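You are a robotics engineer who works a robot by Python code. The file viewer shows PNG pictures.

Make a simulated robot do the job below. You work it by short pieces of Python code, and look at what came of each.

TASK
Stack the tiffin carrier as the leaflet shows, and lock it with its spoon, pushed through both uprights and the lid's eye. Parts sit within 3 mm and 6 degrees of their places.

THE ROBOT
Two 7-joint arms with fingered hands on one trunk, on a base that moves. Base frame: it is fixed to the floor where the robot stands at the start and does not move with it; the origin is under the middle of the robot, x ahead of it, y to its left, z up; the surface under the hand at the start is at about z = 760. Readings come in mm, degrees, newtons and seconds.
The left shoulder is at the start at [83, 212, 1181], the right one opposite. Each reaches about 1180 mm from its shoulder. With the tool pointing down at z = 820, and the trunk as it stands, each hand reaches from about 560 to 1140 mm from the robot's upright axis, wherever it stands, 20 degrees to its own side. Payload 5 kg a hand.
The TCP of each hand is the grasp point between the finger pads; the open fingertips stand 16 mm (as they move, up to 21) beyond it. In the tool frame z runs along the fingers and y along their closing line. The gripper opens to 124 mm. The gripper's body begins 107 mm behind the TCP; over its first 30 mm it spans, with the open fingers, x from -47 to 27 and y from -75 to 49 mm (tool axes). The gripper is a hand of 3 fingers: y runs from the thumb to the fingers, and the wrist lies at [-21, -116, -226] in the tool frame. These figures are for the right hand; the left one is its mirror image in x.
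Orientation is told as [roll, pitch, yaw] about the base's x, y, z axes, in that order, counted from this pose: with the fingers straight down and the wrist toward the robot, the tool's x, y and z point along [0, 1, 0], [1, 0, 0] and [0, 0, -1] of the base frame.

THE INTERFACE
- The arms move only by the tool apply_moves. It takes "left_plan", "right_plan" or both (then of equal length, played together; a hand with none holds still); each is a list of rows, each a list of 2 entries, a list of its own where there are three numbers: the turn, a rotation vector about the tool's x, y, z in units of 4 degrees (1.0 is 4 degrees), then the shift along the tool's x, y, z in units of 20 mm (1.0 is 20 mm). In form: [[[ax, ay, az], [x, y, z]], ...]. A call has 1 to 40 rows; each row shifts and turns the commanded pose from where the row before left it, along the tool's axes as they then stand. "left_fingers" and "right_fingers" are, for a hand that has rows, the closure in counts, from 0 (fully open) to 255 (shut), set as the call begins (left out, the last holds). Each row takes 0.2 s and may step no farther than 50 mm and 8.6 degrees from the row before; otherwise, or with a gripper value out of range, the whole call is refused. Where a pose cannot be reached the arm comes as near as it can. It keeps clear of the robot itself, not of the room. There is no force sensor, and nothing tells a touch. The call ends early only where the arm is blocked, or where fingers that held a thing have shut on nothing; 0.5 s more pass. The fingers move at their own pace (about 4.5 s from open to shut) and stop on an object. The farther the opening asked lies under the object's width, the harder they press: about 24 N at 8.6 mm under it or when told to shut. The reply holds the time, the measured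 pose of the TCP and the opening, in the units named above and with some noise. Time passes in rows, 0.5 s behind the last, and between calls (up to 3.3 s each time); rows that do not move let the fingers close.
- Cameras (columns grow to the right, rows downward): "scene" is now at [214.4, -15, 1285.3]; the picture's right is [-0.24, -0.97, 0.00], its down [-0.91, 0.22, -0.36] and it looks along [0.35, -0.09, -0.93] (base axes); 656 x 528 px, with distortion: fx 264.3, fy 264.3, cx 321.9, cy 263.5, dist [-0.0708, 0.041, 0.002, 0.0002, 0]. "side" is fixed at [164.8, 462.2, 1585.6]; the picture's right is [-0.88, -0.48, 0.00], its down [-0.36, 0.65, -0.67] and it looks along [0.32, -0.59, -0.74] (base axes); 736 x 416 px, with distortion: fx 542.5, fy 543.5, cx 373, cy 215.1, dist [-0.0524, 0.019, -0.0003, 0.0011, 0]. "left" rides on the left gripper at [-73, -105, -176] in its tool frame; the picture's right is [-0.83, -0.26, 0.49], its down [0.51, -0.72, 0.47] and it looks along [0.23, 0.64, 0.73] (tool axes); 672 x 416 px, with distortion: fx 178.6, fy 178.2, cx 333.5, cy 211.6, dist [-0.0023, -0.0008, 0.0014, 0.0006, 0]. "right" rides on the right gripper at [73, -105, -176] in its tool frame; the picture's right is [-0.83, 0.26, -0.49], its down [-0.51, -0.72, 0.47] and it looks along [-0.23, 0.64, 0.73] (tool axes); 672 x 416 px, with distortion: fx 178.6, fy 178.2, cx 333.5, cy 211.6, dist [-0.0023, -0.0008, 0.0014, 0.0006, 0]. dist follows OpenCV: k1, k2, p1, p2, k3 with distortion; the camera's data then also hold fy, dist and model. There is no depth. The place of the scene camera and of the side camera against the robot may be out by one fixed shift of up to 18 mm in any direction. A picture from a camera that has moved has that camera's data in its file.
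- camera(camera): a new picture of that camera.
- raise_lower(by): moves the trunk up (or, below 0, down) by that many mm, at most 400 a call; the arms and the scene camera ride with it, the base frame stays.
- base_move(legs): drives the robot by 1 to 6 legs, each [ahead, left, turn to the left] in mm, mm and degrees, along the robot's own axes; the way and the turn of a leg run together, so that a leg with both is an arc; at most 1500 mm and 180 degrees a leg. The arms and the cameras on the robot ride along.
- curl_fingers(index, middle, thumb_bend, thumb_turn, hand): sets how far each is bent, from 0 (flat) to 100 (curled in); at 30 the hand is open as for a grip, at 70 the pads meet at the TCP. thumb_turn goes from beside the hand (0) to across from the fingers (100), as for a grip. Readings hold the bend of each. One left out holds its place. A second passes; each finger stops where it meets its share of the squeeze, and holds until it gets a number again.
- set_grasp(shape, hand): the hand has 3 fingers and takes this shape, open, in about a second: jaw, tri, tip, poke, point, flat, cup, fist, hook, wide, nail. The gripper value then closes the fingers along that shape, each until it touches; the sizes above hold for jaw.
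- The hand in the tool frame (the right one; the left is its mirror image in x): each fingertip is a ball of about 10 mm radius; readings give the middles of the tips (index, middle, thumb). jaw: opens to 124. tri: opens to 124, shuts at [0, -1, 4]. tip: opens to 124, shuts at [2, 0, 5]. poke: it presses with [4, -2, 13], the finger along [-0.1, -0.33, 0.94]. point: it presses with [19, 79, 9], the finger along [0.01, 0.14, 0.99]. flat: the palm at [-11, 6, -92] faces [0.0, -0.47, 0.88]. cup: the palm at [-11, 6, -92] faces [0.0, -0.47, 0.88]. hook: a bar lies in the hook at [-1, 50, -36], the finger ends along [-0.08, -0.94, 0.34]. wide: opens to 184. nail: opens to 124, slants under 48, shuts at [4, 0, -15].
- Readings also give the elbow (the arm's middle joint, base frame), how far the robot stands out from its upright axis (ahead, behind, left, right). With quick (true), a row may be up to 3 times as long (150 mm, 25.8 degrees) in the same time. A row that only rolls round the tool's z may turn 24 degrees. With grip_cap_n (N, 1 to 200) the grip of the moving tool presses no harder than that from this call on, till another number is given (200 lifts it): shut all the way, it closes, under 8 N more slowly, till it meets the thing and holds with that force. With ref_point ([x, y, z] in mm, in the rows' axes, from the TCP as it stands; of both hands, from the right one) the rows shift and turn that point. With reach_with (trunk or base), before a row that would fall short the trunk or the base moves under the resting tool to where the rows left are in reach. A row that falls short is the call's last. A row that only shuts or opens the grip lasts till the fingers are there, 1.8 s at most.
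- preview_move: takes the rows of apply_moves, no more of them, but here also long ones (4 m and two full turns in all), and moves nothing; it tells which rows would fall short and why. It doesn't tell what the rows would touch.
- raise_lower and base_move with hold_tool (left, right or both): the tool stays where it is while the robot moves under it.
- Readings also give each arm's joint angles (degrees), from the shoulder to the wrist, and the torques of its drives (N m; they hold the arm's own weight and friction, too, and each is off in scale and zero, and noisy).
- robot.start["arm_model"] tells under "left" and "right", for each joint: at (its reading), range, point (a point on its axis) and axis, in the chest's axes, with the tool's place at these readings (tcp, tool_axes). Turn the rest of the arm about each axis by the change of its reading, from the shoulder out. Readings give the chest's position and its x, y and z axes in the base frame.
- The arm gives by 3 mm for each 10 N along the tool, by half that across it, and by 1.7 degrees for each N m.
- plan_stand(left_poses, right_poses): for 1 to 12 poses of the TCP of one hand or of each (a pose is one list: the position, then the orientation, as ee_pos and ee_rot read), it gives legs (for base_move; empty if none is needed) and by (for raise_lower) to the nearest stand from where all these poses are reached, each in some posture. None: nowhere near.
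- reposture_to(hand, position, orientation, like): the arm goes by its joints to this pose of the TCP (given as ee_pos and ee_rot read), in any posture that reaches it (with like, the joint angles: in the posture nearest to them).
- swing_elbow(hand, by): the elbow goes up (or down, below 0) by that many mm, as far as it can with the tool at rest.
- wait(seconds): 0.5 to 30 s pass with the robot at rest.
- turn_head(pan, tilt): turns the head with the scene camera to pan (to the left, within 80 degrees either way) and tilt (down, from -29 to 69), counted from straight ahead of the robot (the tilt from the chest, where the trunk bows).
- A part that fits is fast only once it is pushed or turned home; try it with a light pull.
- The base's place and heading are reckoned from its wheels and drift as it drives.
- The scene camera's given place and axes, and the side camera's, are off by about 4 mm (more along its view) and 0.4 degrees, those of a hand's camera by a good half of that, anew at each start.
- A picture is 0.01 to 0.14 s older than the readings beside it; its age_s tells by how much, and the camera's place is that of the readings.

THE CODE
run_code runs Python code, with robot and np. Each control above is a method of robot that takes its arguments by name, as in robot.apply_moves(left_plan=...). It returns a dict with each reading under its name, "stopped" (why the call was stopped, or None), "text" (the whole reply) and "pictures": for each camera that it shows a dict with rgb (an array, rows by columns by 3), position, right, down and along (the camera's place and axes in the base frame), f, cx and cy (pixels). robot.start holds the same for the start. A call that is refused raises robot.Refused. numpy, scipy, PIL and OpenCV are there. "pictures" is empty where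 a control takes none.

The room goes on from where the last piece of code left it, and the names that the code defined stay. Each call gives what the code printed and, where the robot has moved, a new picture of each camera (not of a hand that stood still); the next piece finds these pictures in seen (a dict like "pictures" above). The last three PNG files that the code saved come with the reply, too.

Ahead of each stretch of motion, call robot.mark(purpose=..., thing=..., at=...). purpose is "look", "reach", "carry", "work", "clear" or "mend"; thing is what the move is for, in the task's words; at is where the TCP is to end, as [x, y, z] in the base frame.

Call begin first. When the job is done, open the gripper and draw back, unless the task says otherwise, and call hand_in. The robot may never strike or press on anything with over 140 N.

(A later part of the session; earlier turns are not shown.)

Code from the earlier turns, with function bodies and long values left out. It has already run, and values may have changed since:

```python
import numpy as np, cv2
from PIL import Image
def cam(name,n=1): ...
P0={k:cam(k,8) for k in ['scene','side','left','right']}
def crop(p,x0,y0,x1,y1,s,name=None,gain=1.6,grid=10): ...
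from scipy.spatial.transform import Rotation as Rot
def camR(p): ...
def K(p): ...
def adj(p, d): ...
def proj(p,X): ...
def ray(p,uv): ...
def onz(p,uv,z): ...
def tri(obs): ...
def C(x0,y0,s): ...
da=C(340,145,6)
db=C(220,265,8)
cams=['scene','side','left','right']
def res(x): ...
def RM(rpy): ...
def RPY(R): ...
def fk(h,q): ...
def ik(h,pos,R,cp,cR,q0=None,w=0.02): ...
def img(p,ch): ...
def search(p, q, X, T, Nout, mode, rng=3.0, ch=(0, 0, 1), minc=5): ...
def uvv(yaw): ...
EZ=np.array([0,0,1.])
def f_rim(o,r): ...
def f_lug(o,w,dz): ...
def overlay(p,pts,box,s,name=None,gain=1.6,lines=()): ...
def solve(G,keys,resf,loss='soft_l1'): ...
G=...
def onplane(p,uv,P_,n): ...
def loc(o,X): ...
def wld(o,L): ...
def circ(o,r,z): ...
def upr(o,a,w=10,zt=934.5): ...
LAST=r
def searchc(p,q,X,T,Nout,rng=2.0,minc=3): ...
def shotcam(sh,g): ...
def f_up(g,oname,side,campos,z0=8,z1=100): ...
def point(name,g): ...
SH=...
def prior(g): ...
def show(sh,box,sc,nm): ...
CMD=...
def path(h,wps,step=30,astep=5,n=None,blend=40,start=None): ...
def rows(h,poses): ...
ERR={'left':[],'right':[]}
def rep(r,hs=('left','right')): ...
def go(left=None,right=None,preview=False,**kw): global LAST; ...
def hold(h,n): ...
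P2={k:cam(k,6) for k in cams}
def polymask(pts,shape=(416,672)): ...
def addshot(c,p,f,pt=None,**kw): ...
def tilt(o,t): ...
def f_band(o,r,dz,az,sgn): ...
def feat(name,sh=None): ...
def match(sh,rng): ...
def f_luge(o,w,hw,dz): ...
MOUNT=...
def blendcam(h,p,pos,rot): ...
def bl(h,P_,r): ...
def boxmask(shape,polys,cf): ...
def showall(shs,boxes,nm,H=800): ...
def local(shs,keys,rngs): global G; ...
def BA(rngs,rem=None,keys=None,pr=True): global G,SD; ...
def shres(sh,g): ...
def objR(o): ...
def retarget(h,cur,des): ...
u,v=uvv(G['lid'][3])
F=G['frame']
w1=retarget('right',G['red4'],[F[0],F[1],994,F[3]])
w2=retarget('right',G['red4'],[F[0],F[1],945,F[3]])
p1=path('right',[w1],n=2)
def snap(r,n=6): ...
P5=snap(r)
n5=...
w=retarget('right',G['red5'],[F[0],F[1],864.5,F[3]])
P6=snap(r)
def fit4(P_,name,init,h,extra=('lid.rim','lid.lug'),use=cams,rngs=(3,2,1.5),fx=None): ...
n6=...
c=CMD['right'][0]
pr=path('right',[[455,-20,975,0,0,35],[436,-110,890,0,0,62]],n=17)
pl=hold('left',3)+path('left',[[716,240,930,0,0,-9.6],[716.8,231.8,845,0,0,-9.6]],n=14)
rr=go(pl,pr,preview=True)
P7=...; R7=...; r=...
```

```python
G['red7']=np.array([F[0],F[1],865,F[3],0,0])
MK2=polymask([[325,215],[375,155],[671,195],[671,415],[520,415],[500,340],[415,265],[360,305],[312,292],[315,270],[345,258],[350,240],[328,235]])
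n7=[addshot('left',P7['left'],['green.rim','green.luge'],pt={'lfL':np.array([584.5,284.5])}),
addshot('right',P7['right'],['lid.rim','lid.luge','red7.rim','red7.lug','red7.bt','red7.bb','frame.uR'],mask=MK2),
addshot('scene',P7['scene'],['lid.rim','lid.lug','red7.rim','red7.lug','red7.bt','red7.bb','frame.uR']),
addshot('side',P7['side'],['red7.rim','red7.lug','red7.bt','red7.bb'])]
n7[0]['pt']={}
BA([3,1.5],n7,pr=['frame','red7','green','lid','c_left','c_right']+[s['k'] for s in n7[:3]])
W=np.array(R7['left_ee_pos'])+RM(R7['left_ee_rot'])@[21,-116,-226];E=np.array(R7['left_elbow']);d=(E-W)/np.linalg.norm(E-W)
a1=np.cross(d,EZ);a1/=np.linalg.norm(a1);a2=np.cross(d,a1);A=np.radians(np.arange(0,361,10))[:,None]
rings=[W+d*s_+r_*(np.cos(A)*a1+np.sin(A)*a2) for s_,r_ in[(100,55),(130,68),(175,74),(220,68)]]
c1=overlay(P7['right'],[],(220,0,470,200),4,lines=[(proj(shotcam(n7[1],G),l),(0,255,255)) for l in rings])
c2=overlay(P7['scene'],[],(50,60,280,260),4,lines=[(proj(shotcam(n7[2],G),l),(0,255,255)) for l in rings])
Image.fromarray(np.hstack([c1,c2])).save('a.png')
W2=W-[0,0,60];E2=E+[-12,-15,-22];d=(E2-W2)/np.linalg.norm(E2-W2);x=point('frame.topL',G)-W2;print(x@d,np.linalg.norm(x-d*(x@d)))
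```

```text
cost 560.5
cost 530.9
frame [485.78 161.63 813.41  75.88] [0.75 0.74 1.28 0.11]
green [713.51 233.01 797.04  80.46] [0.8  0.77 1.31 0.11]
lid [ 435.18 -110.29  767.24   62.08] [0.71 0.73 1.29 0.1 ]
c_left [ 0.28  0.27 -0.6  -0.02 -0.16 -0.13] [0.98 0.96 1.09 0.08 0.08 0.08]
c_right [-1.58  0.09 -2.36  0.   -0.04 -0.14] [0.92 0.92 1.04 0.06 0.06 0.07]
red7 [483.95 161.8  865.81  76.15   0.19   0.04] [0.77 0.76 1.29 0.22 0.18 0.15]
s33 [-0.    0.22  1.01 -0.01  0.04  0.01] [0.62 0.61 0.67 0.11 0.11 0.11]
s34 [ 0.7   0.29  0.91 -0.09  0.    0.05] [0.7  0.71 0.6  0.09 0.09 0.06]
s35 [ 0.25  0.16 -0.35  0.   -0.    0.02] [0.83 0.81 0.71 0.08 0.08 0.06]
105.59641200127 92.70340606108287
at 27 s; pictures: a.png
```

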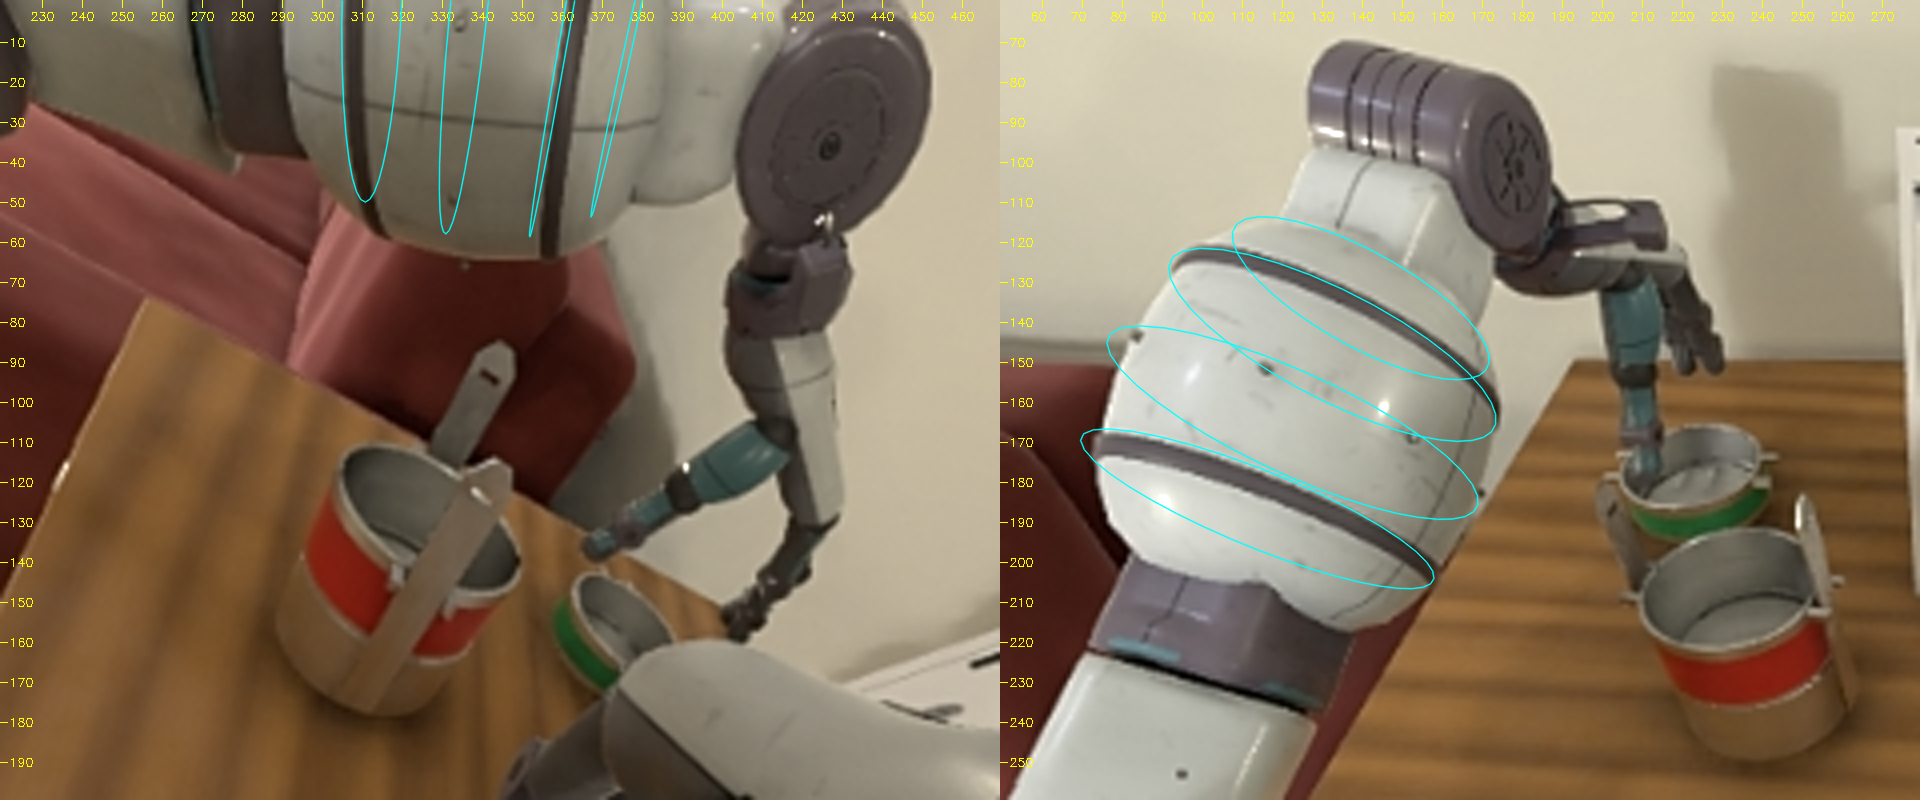

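```python
robot.mark(purpose="reach",thing="green tin",at=[716,232,785])
r=robot.swing_elbow(hand='left',by=70);rep(r,['left'])
e=np.mean(ERR['left'][-2:],0)
if np.abs(e[:3]).max()<3.5:
    t=np.array([715.5,231.5,785])-e[:3]
    r=go(left=path('left',[list(t)+[0,0,-9.6]],n=6))
    r=go(left=hold('left',1),left_fingers=255,grip_cap_n=15)
    P8=snap(r);R8=r
    crop(P8['left'],280,170,420,350,5,'a.png')
    Image.fromarray(np.hstack([crop(P2['side'],220,265,340,400,6),crop(P7['side'],220,265,340,400,6)])).save('b.png')
```

```text
t 28.2 stopped None chest [-185.6, 31.3, 1190.0]
left [717.2, 229.8, 844.9] [0.1, 0.0, -9.4] err [ 0.4 -2.  -0.1] [ 0.1  -0.02  0.2 ] w 123.4 elbow [223.5, 472.6, 971.2] 
   q [83.4, 40.3, -39.8, 80.4, 43.0, -71.4, 23.1] tq [48.12, 15.26, 17.51, 11.29, -0.14, 2.13, 0.4] 
   tips [[-9.5, 69.8, 4.2], [15.7, 70.8, 5.1], [0.4, -71.5, 1.5]] [30.0, 30.0, 30.0, 97.0]
t 29.6 stopped None chest [-185.8, 31.5, 1189.7]
left [714.5, 232.0, 784.3] [0.0, 0.0, -9.4] err [-0.5 -1.5 -0.6] [0.  0.  0.2] w 123.9 elbow [211.8, 474.6, 948.2] 
   q [80.1, 40.1, -41.1, 78.5, 41.8, -66.2, 23.5] tq [47.9, 15.87, 17.0, 11.52, -0.24, 2.01, 0.56] 
   tips [[-9.5, 69.8, 4.2], [15.7, 70.8, 5.1], [0.1, -73.0, 2.1]] [30.0, 30.0, 30.0, 97.0]
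t 31.3 stopped None chest [-185.9, 31.3, 1189.7]
left [715.7, 233.2, 785.4] [0.0, 0.0, -9.3] err [ 0.7 -0.3  0.5] [0.  0.  0.3] w 110.5 elbow [211.8, 474.6, 948.2] 
   q [80.1, 40.1, -41.1, 78.5, 41.8, -66.2, 23.5] tq [45.77, 16.56, 16.18, 10.9, -0.12, 1.81, 0.47] 
   tips [[-8.7, 65.1, 6.7], [14.5, 58.0, 5.0], [-0.3, -69.2, 2.4]] [33.0, 39.0, 34.0, 98.0]
at 31 s; pictures: scene, left, side, a.png, b.png
```

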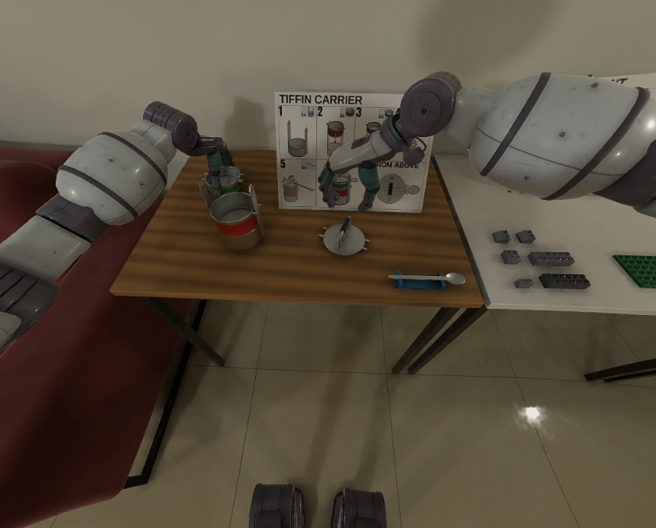

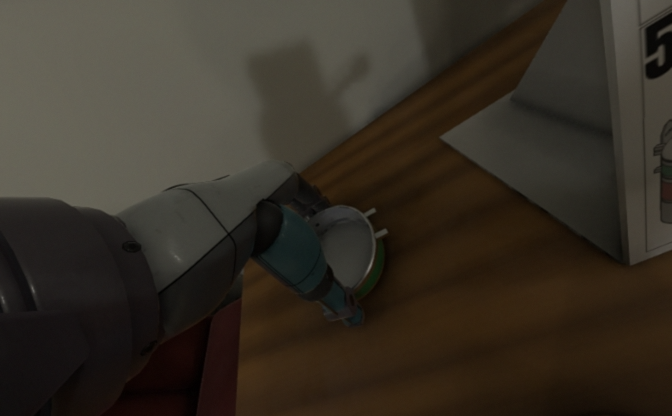

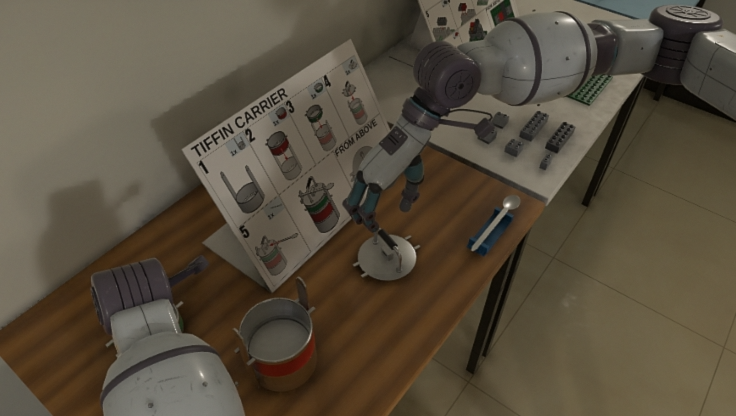

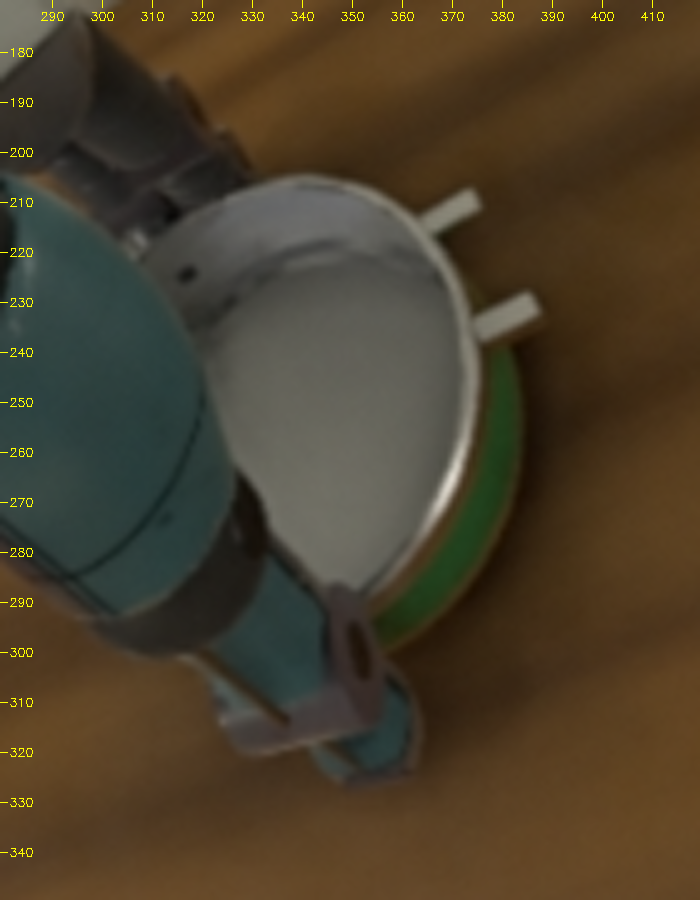

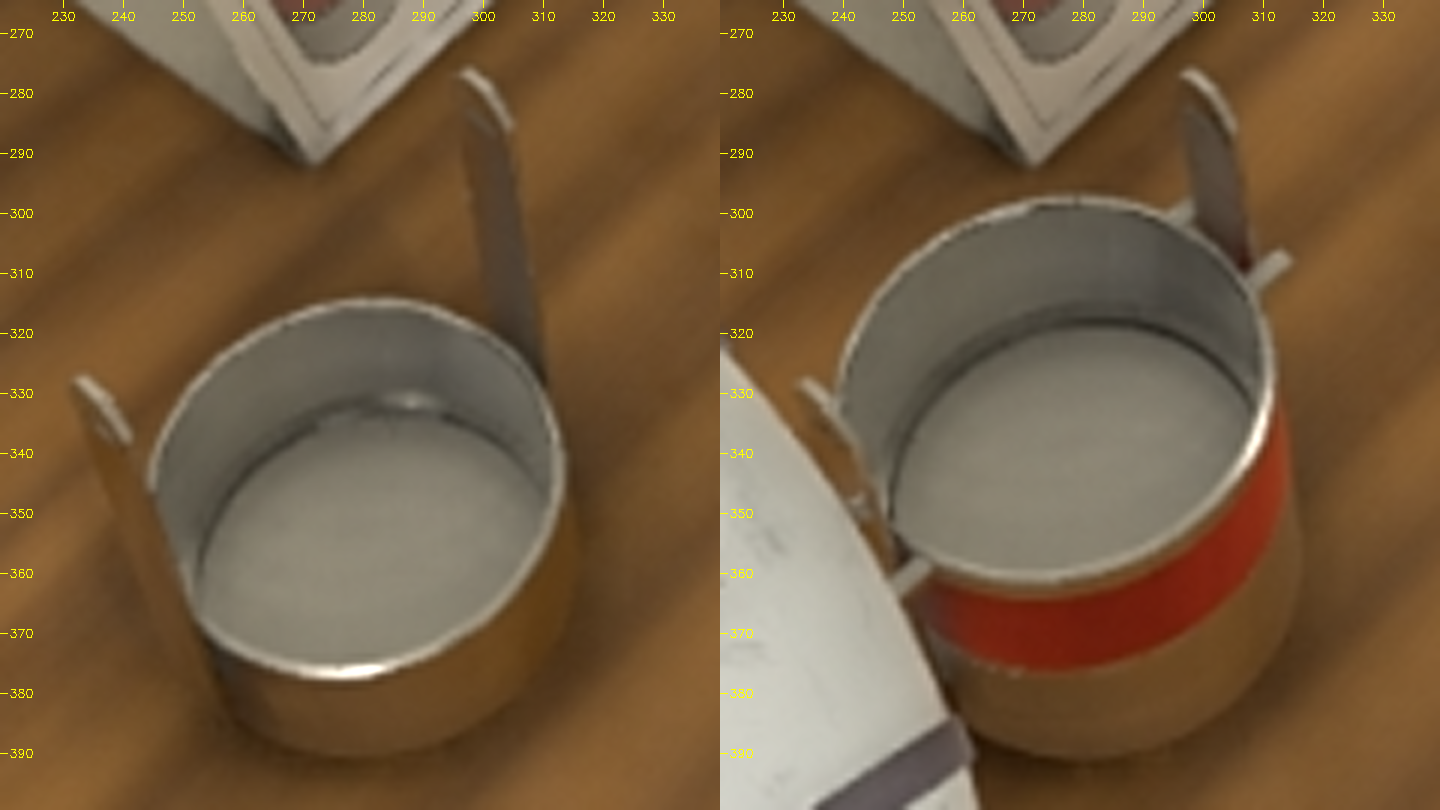

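```python
pl=path('left',[[715,233,900,0,0,-9.6],[670,220,994,0,0,-11],[486,161.5,994,0,0,-14.1],[486,161.5,971,0,0,-14.1]],step=30,blend=45)
rr=go(left=pl,preview=True)
if 'every row is in reach' in rr['text']:
    robot.mark(purpose="carry",thing="green tin",at=[486,162,886])
    r=go(left=pl,grip_cap_n=18);R9=r
    P9=snap(r)
    G['frame2']=G['frame']+[-1.2,0,0,0]
    for sh in n7: sh['f']=[f.replace('frame.uR','frame2.uR.58.102') for f in sh['f']]
    n7[1]['f']=[f.replace('.58.102','.-35.102') for f in n7[1]['f']]+['frame2.uL.62.102']
    n7[3]['f']+=['frame2.uR.62.102'];n7[3]['pt']={'frame2.topL':db(120,514)+[.8,.2],'frame2.topR':db(636,104)+[.7,.1]}
    n7[1]['pt']={'frame2.slotL':C(220,0,4)(489,377)}
    local(n7,['frame2','red7'],[2,1.5])
    n9=fit4(P9,'green9',[485,161,982,76,0,0],'left',fx={'right':['lid.rim','lid.luge','red7.bt','red7.bb','frame2.uR.-35.102']},rngs=(4,2.5,1.5))
    showall([n9[2],n9[0]],[(290,170,430,330),(175,130,275,244)],'a.png');showall([n9[1],n9[3]],[(200,235,330,395),(280,30,420,190)],'b.png')
```

```text
every row is in reach
left fingertips at the last pose, as now bent (base frame): [[547.0, 136.0, 965.0], [546.0, 161.0, 966.0], [419.0, 177.0, 968.0]]
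t 35.5 stopped None chest [-185.7, 31.4, 1189.9]
left [485.9, 161.4, 971.1] [-0.5, 0.2, -13.9] err [-0.1 -0.1  0.1] [-0.44  0.32  0.2 ] w 109.5 elbow [178.4, 547.3, 992.7] 
   q [80.0, 50.8, -35.9, 121.2, 49.7, -92.7, 42.9] tq [37.33, 15.94, 18.26, 4.62, -0.62, 1.85, 0.43] 
   tips [[-7.8, 64.5, 6.1], [16.3, 58.7, 4.6], [1.1, -67.4, 4.2]] [34.0, 38.0, 34.0, 98.0]
cost 85.9 545
frame2 [484.69 161.44 813.8   76.18] [0.23 0.22 0.78 0.14]
red7 [483.82 161.9  866.1   76.21   0.3    0.01] [0.18 0.16 0.37 0.21 0.18 0.14]
s33 [ 0.02  0.25  1.15 -0.01  0.04  0.01] [0.54 0.5  0.63 0.1  0.11 0.11]
s34 [ 0.74  0.29  0.59 -0.06 -0.    0.02] [0.51 0.56 0.42 0.09 0.09 0.04]
s35 [ 0.38  0.23 -0.68  0.01 -0.02  0.03] [0.83 0.78 0.74 0.07 0.07 0.05]
cost 104.0 485
green9 [484.65 161.18 984.87  75.44  -1.18   0.33] [0.19 0.19 0.25 0.16 0.15 0.14]
s37 [ 0.21  0.06 -0.42  0.   -0.02  0.11] [0.81 0.75 0.58 0.06 0.07 0.06]
s39 [ 0.32 -1.1  -0.9  -0.04  0.17  0.11] [0.29 0.45 0.63 0.1  0.07 0.05]
s40 [-0.02 -0.13  0.79  0.03  0.01 -0.05] [0.44 0.53 0.34 0.08 0.08 0.03]
at 35 s; pictures: scene, left, side, a.png, b.png
```

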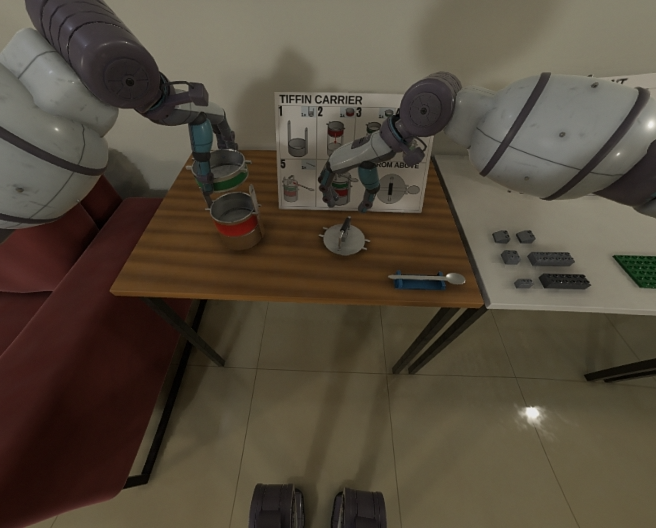

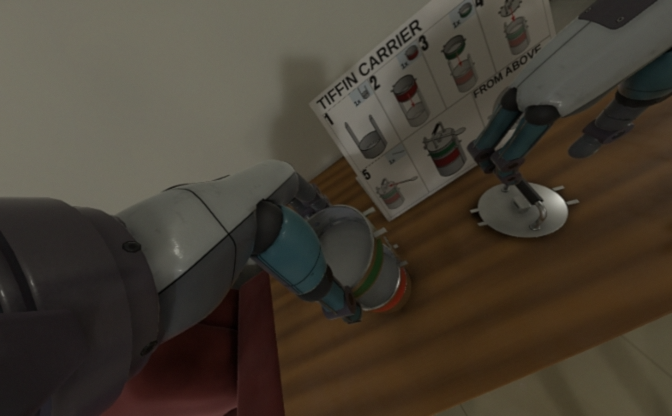

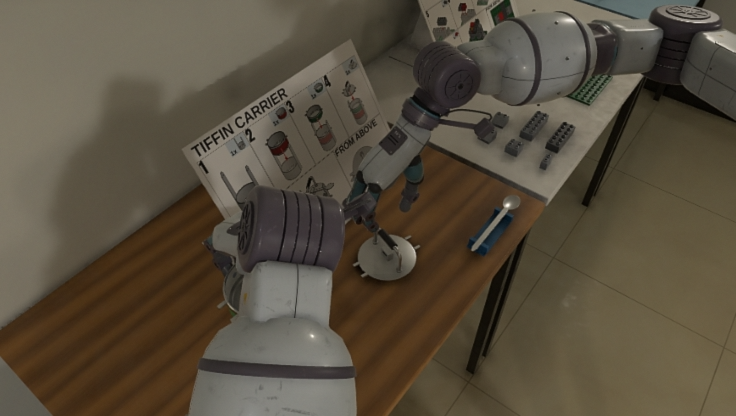

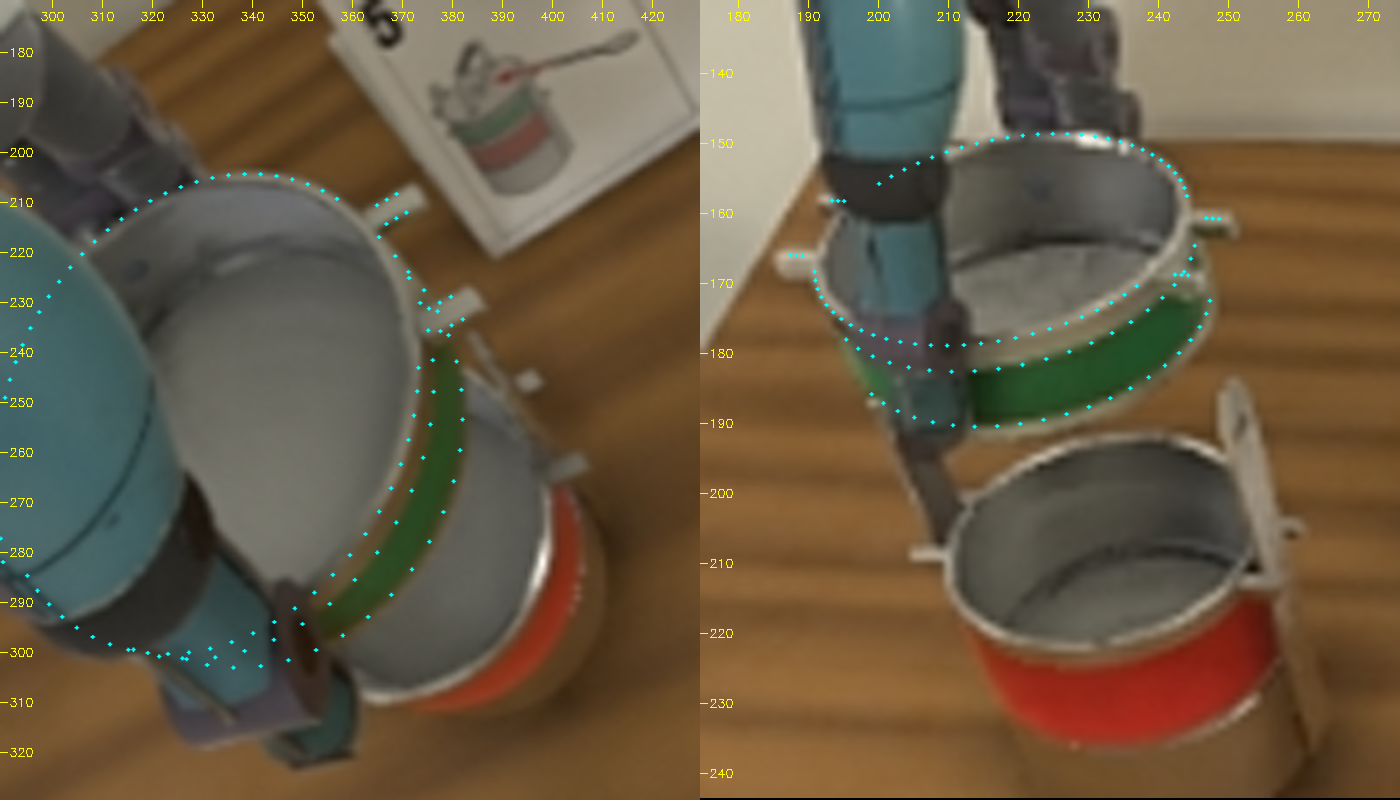

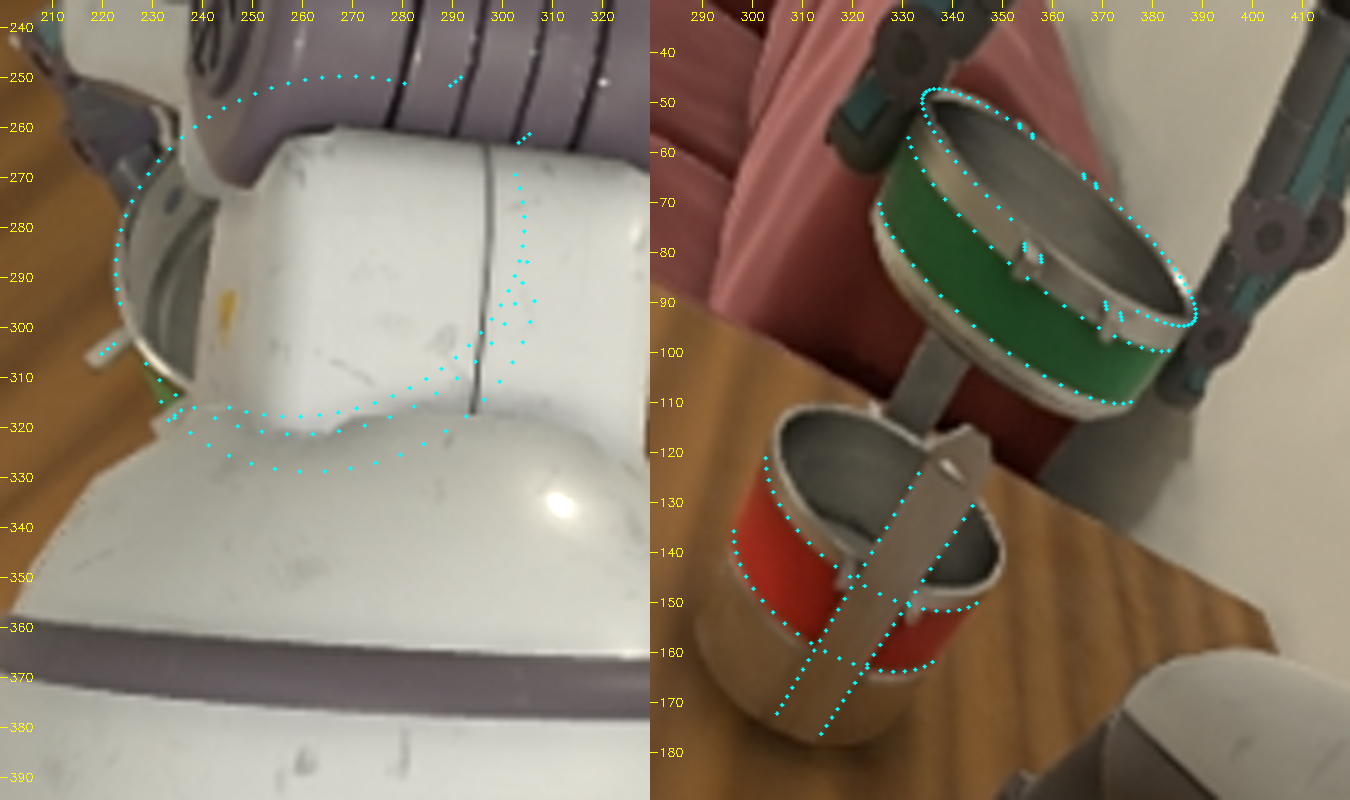

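```python
SH[:]=[s_ for s_ in SH if s_ is not n9[1]]
T=[484.3,161.6]
w1=retarget('left',G['green9'],T+[978,76.1]);w2=retarget('left',G['green9'],T+[898.6,76.1])
pl=path('left',[w1,w2],n=14,blend=4)
r=go(left=pl)
P10=snap(r)
n10=fit4(P10,'green10',T+[899,76,0,0],'left',use=['scene','left','right'],fx={'right':['lid.rim','lid.luge','red7.bt','red7.bb','frame2.uR.-35.102']})
showall([n10[1],n10[0]],[(290,170,430,330),(180,145,280,259)],'a.png');showall([n10[2]],[(270,70,380,190)],'b.png',H=960)
```

```text
t 38.7 stopped None chest [-186.1, 31.3, 1189.6]
left [487.0, 162.9, 887.0] [0.9, 0.1, -13.3] err [1.3 0.7 2.2] [-0.29  0.2   0.14] w 109.6 elbow [150.6, 555.2, 964.7] 
   q [73.2, 51.7, -39.3, 120.7, 42.5, -85.8, 43.9] tq [31.2, 16.74, 15.06, 5.68, -0.32, 0.91, 0.46] 
   tips [[-7.8, 64.5, 6.1], [16.3, 58.7, 4.6], [1.1, -67.4, 4.2]] [34.0, 38.0, 34.0, 98.0]
cost 87.3 472
green10 [485.67 162.92 899.86  76.16   0.3    0.17] [0.27 0.3  0.32 0.17 0.21 0.17]
s40 [ 0.05 -0.04 -0.05 -0.   -0.01  0.09] [0.82 0.78 0.66 0.07 0.07 0.06]
s41 [-0.21 -0.93 -0.4  -0.04  0.32  0.1 ] [0.48 0.46 0.63 0.1  0.11 0.05]
s42 [ 0.28 -0.2   0.75  0.   -0.03 -0.03] [0.49 0.56 0.36 0.08 0.08 0.04]
at 39 s; pictures: scene, left, side, a.png, b.png
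```

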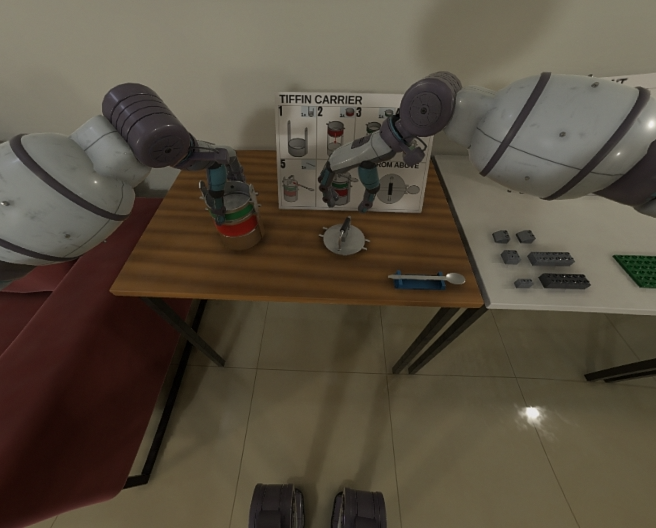

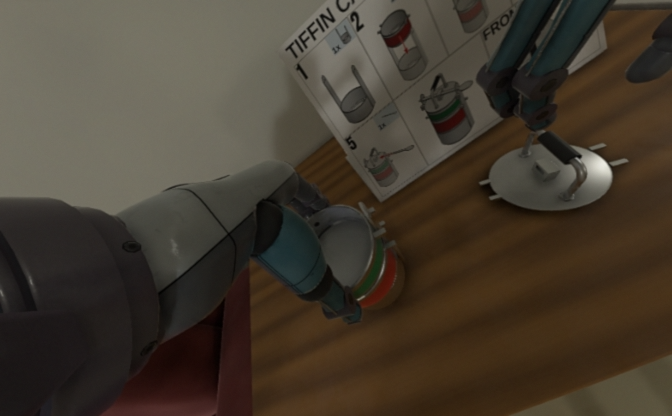

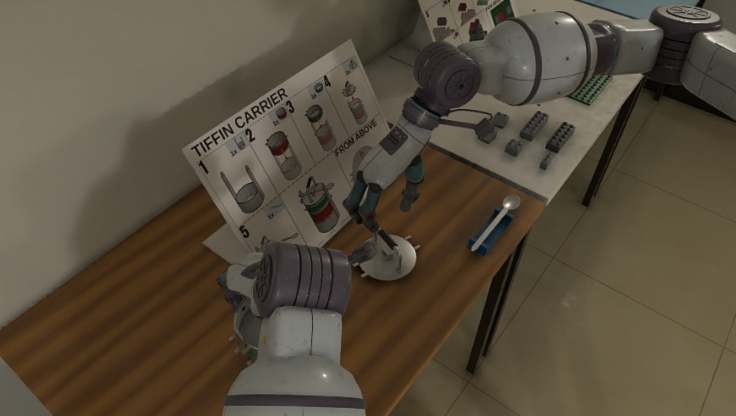

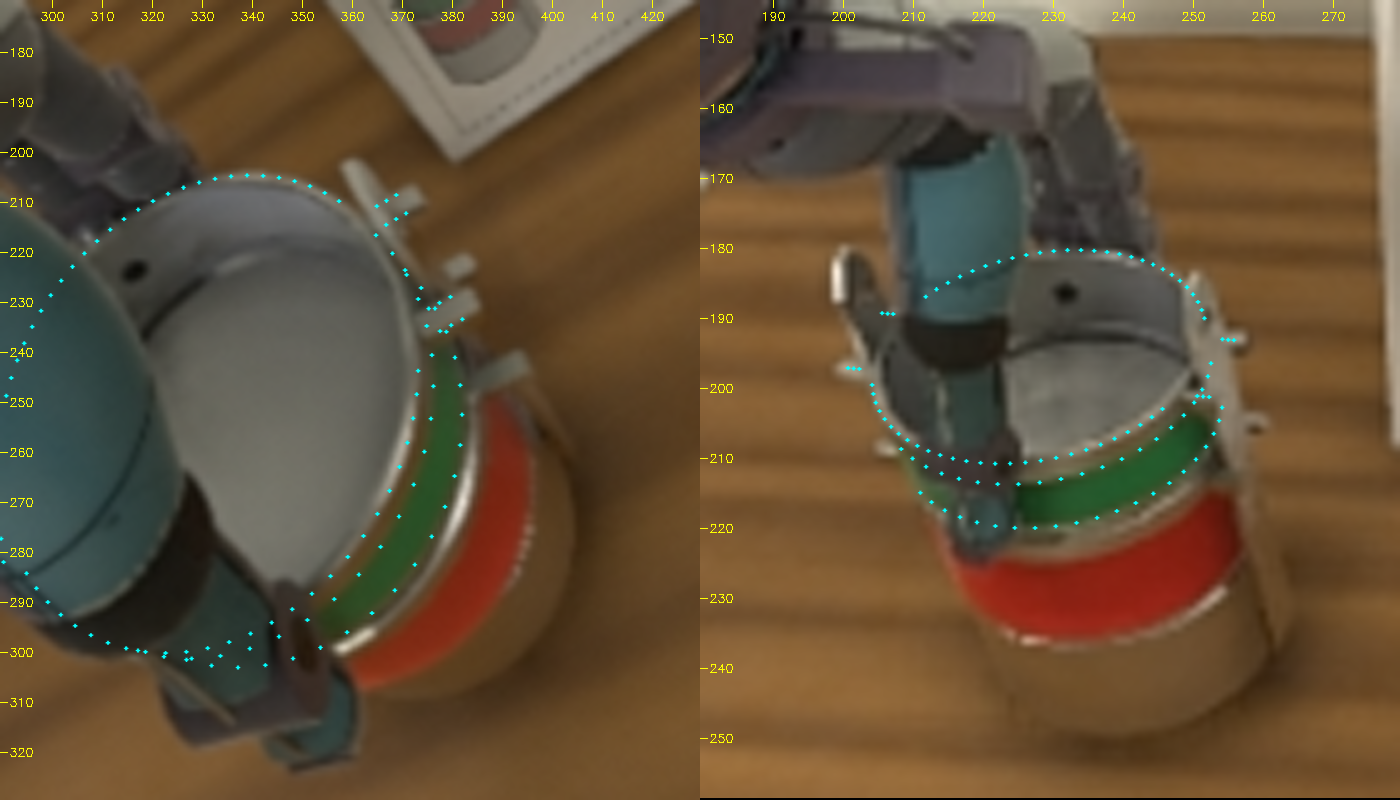

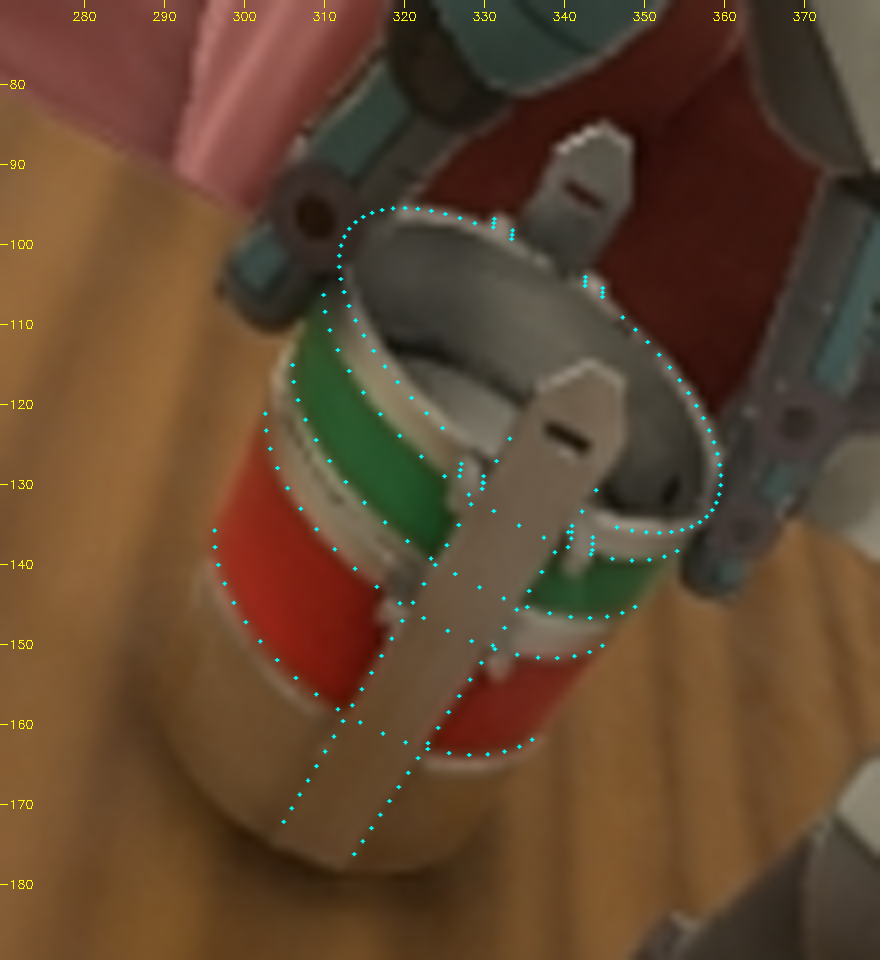

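```python
F2=G['frame2'];cpn=np.array(LAST['chest position']);cRn=np.array(LAST['chest axes']).T
def vcam(h,pos,rpy):
    R=RM(rpy);q=dict(P0[h]);q['position']=np.array(pos)+R@MOUNT[h][0];q['right'],q['down'],q['along']=(R@MOUNT[h][1]).T;return q
for L_,rpy in [((150,-30,850),(0,-35,-30)),((150,-10,850),(-20,-30,-35)),((150,0,845),(-30,-30,-35)),((150,10,845),(-30,-30,-45)),((145,20,845),(-20,-35,-50))]:
    pos=wld(F2,L_)[0];q=vcam('left',pos,rpy);R=RM(rpy)
    print(L_,rpy,pos.round(0),'cam',loc(F2,q['position']).round(0))
    print('  px',proj(q,wld(F2,[[-220,0,918],[-130,0,918],[-59,0,918],[0,0,918],[59,0,918],[0,0,960],[0,55,840]])).round(0).tolist())
    hp_=np.array([[-10,80,5],[16,80,5],[0,-72,2],[-10,80,-40],[0,0,-90],[21,-116,-226]])@R.T+pos
    print('  hand',loc(F2,hp_).round(0).tolist())
    qq,e,pts=ik('left',pos,R,cpn,cRn,np.array(LAST['left_joint angles']));print('  ',qq.round(0),round(e,1),pts[3].round(0))
```

```text
(150, -30, 850) (0, -35, -30) [550. 300. 850.] cam [[132. 169. 934.]]
  px [[592.0, 4.0], [527.0, 48.0], [472.0, 85.0], [425.0, 118.0], [376.0, 152.0], [405.0, 76.0], [515.0, 186.0]]
  hand [[121.0, -93.0, 892.0], [146.0, -100.0, 892.0], [166.0, 26.0, 807.0], [129.0, -68.0, 929.0], [164.0, 20.0, 924.0], [233.0, 180.0, 969.0]]
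   [ 44.  74. -29. 112.  32. -13.  39.] 0.0 [   3.  675. 1039.]
(150, -10, 850) (-20, -30, -35) [530. 305. 850.] cam [[209. 166. 962.]]
  px [[498.0, 119.0], [470.0, 131.0], [443.0, 143.0], [416.0, 154.0], [384.0, 168.0], [412.0, 120.0], [464.0, 215.0]]
  hand [[114.0, -71.0, 889.0], [136.0, -84.0, 881.0], [172.0, 48.0, 812.0], [136.0, -57.0, 926.0], [194.0, 18.0, 923.0], [314.0, 144.0, 970.0]]
   [ 41.  35.  14. 100.  85. -66. -30.] 0.0 [  9. 501. 805.]
(150, 0, 845) (-30, -30, -35) [521. 307. 845.] cam [[240. 163. 956.]]
  px [[474.0, 148.0], [453.0, 153.0], [432.0, 159.0], [410.0, 165.0], [382.0, 173.0], [410.0, 135.0], [446.0, 223.0]]
  hand [[115.0, -60.0, 886.0], [133.0, -74.0, 874.0], [171.0, 58.0, 808.0], [143.0, -50.0, 919.0], [206.0, 20.0, 912.0], [342.0, 133.0, 947.0]]
   [ 43.  33.  17.  94.  92. -74. -31.] 0.0 [ 23. 481. 798.]
(150, 10, 845) (-30, -30, -45) [511. 309. 845.] cam [[267. 155. 956.]]
  px [[436.0, 151.0], [421.0, 156.0], [405.0, 161.0], [388.0, 166.0], [366.0, 173.0], [387.0, 138.0], [422.0, 216.0]]
  hand [[105.0, -43.0, 886.0], [121.0, -60.0, 874.0], [181.0, 63.0, 808.0], [134.0, -38.0, 919.0], [209.0, 20.0, 912.0], [362.0, 107.0, 947.0]]
   [ 47.  36.  13.  88.  99. -81. -38.] 0.0 [ 45. 498. 819.]
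(145, 20, 845) (-20, -35, -50) [500. 307. 845.] cam [[253. 182. 941.]]
  px [[425.0, 142.0], [409.0, 149.0], [391.0, 156.0], [373.0, 163.0], [350.0, 173.0], [367.0, 137.0], [415.0, 206.0]]
  hand [[97.0, -27.0, 890.0], [114.0, -45.0, 883.0], [179.0, 67.0, 802.0], [124.0, -16.0, 924.0], [198.0, 41.0, 914.0], [349.0, 134.0, 947.0]]
   [ 43.  33.  17.  93.  97. -79. -45.] 0.0 [ 23. 484. 799.]
at 39 s; pictures: none, as the robot has not moved
```

```python
c=CMD['left'];r=go(left=[(c[0]+[-0.9,-1.1,1.6],c[1])])
robot.mark(purpose="clear",thing="green tin",at=[546,285,850])
r=go(left=hold('left',1),left_fingers=0)
def W_(L_,rpy,o=None): return list(wld(F2 if o is None else o,L_)[0])+list(rpy)
pl=path('left',[W_((0,0,950),(0,0,-14)),W_((118,0,950),(0,-8,-17)),W_((135,-30,850),(0,-35,-25))],blend=30,step=26)
print(len(pl))
hc=np.array([435.2,-110.3,823.5])+2*np.array([-0.884,0.468,0])
rr=go(left=pl,preview=True)
if 'every row is in reach' in rr['text']:
    r=go(left=pl)
    P11=snap(r)
    Image.fromarray(np.hstack([crop(P11['right'],255,225,345,325,8),crop(P10['left'],510,120,620,220,8)])).save('a.png')
    crop(P11['left'],340,20,640,300,4,'b.png');crop(P11['right'],280,75,370,185,9,'c.png')
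```

```text
t 39.1 stopped None chest [-185.8, 31.5, 1189.5]
left [485.7, 162.7, 888.6] [0.9, 0.1, -13.3] err [0.9 1.6 2.2] [-0.29  0.2   0.14] w 109.6 elbow [150.6, 555.2, 964.7] 
   q [73.2, 51.7, -39.3, 120.9, 42.5, -86.0, 43.9] tq [31.69, 17.13, 14.78, 6.78, -0.13, 1.35, 0.44] 
   tips [[-7.8, 64.5, 6.1], [16.3, 58.7, 4.6], [-0.8, -66.9, 4.1]] [34.0, 38.0, 34.0, 98.0]
t 41.1 stopped None chest [-185.6, 31.4, 1189.5]
left [485.7, 161.1, 885.5] [0.9, 0.0, -13.3] err [ 0.9 -0.  -0.9] [-0.31  0.1   0.14] w 116.2 elbow [150.3, 556.5, 963.6] 
   q [73.0, 51.7, -39.4, 121.0, 42.2, -85.8, 44.1] tq [35.39, 17.4, 18.26, 6.75, -0.6, 1.7, 0.5] 
   tips [[-7.5, 70.2, 3.5], [16.2, 72.1, 5.0], [-0.2, -72.9, 1.9]] [31.0, 30.0, 35.0, 97.0]
17
every row is in reach
left fingertips at the last pose, as now bent (base frame): [[597.0, 252.0, 887.0], [609.0, 273.0, 887.0], [493.0, 309.0, 806.0]]
t 44.9 stopped None chest [-185.7, 31.5, 1190.0]
left [547.8, 284.1, 849.7] [-0.4, -35.1, -25.0] err [ 1.7 -1.3 -0.3] [-0.34  0.05 -0.23] w 116.2 elbow [-8.2, 654.7, 986.1] 
   q [37.4, 66.2, -18.3, 115.0, 26.9, -22.8, 39.5] tq [23.99, 34.87, 19.92, 9.12, -0.19, 2.33, 0.66] 
   tips [[-7.5, 70.2, 3.5], [16.2, 72.1, 5.0], [-0.2, -72.9, 1.9]] [31.0, 30.0, 35.0, 97.0]
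at 46 s; pictures: scene, left, side, a.png, b.png, c.png
```

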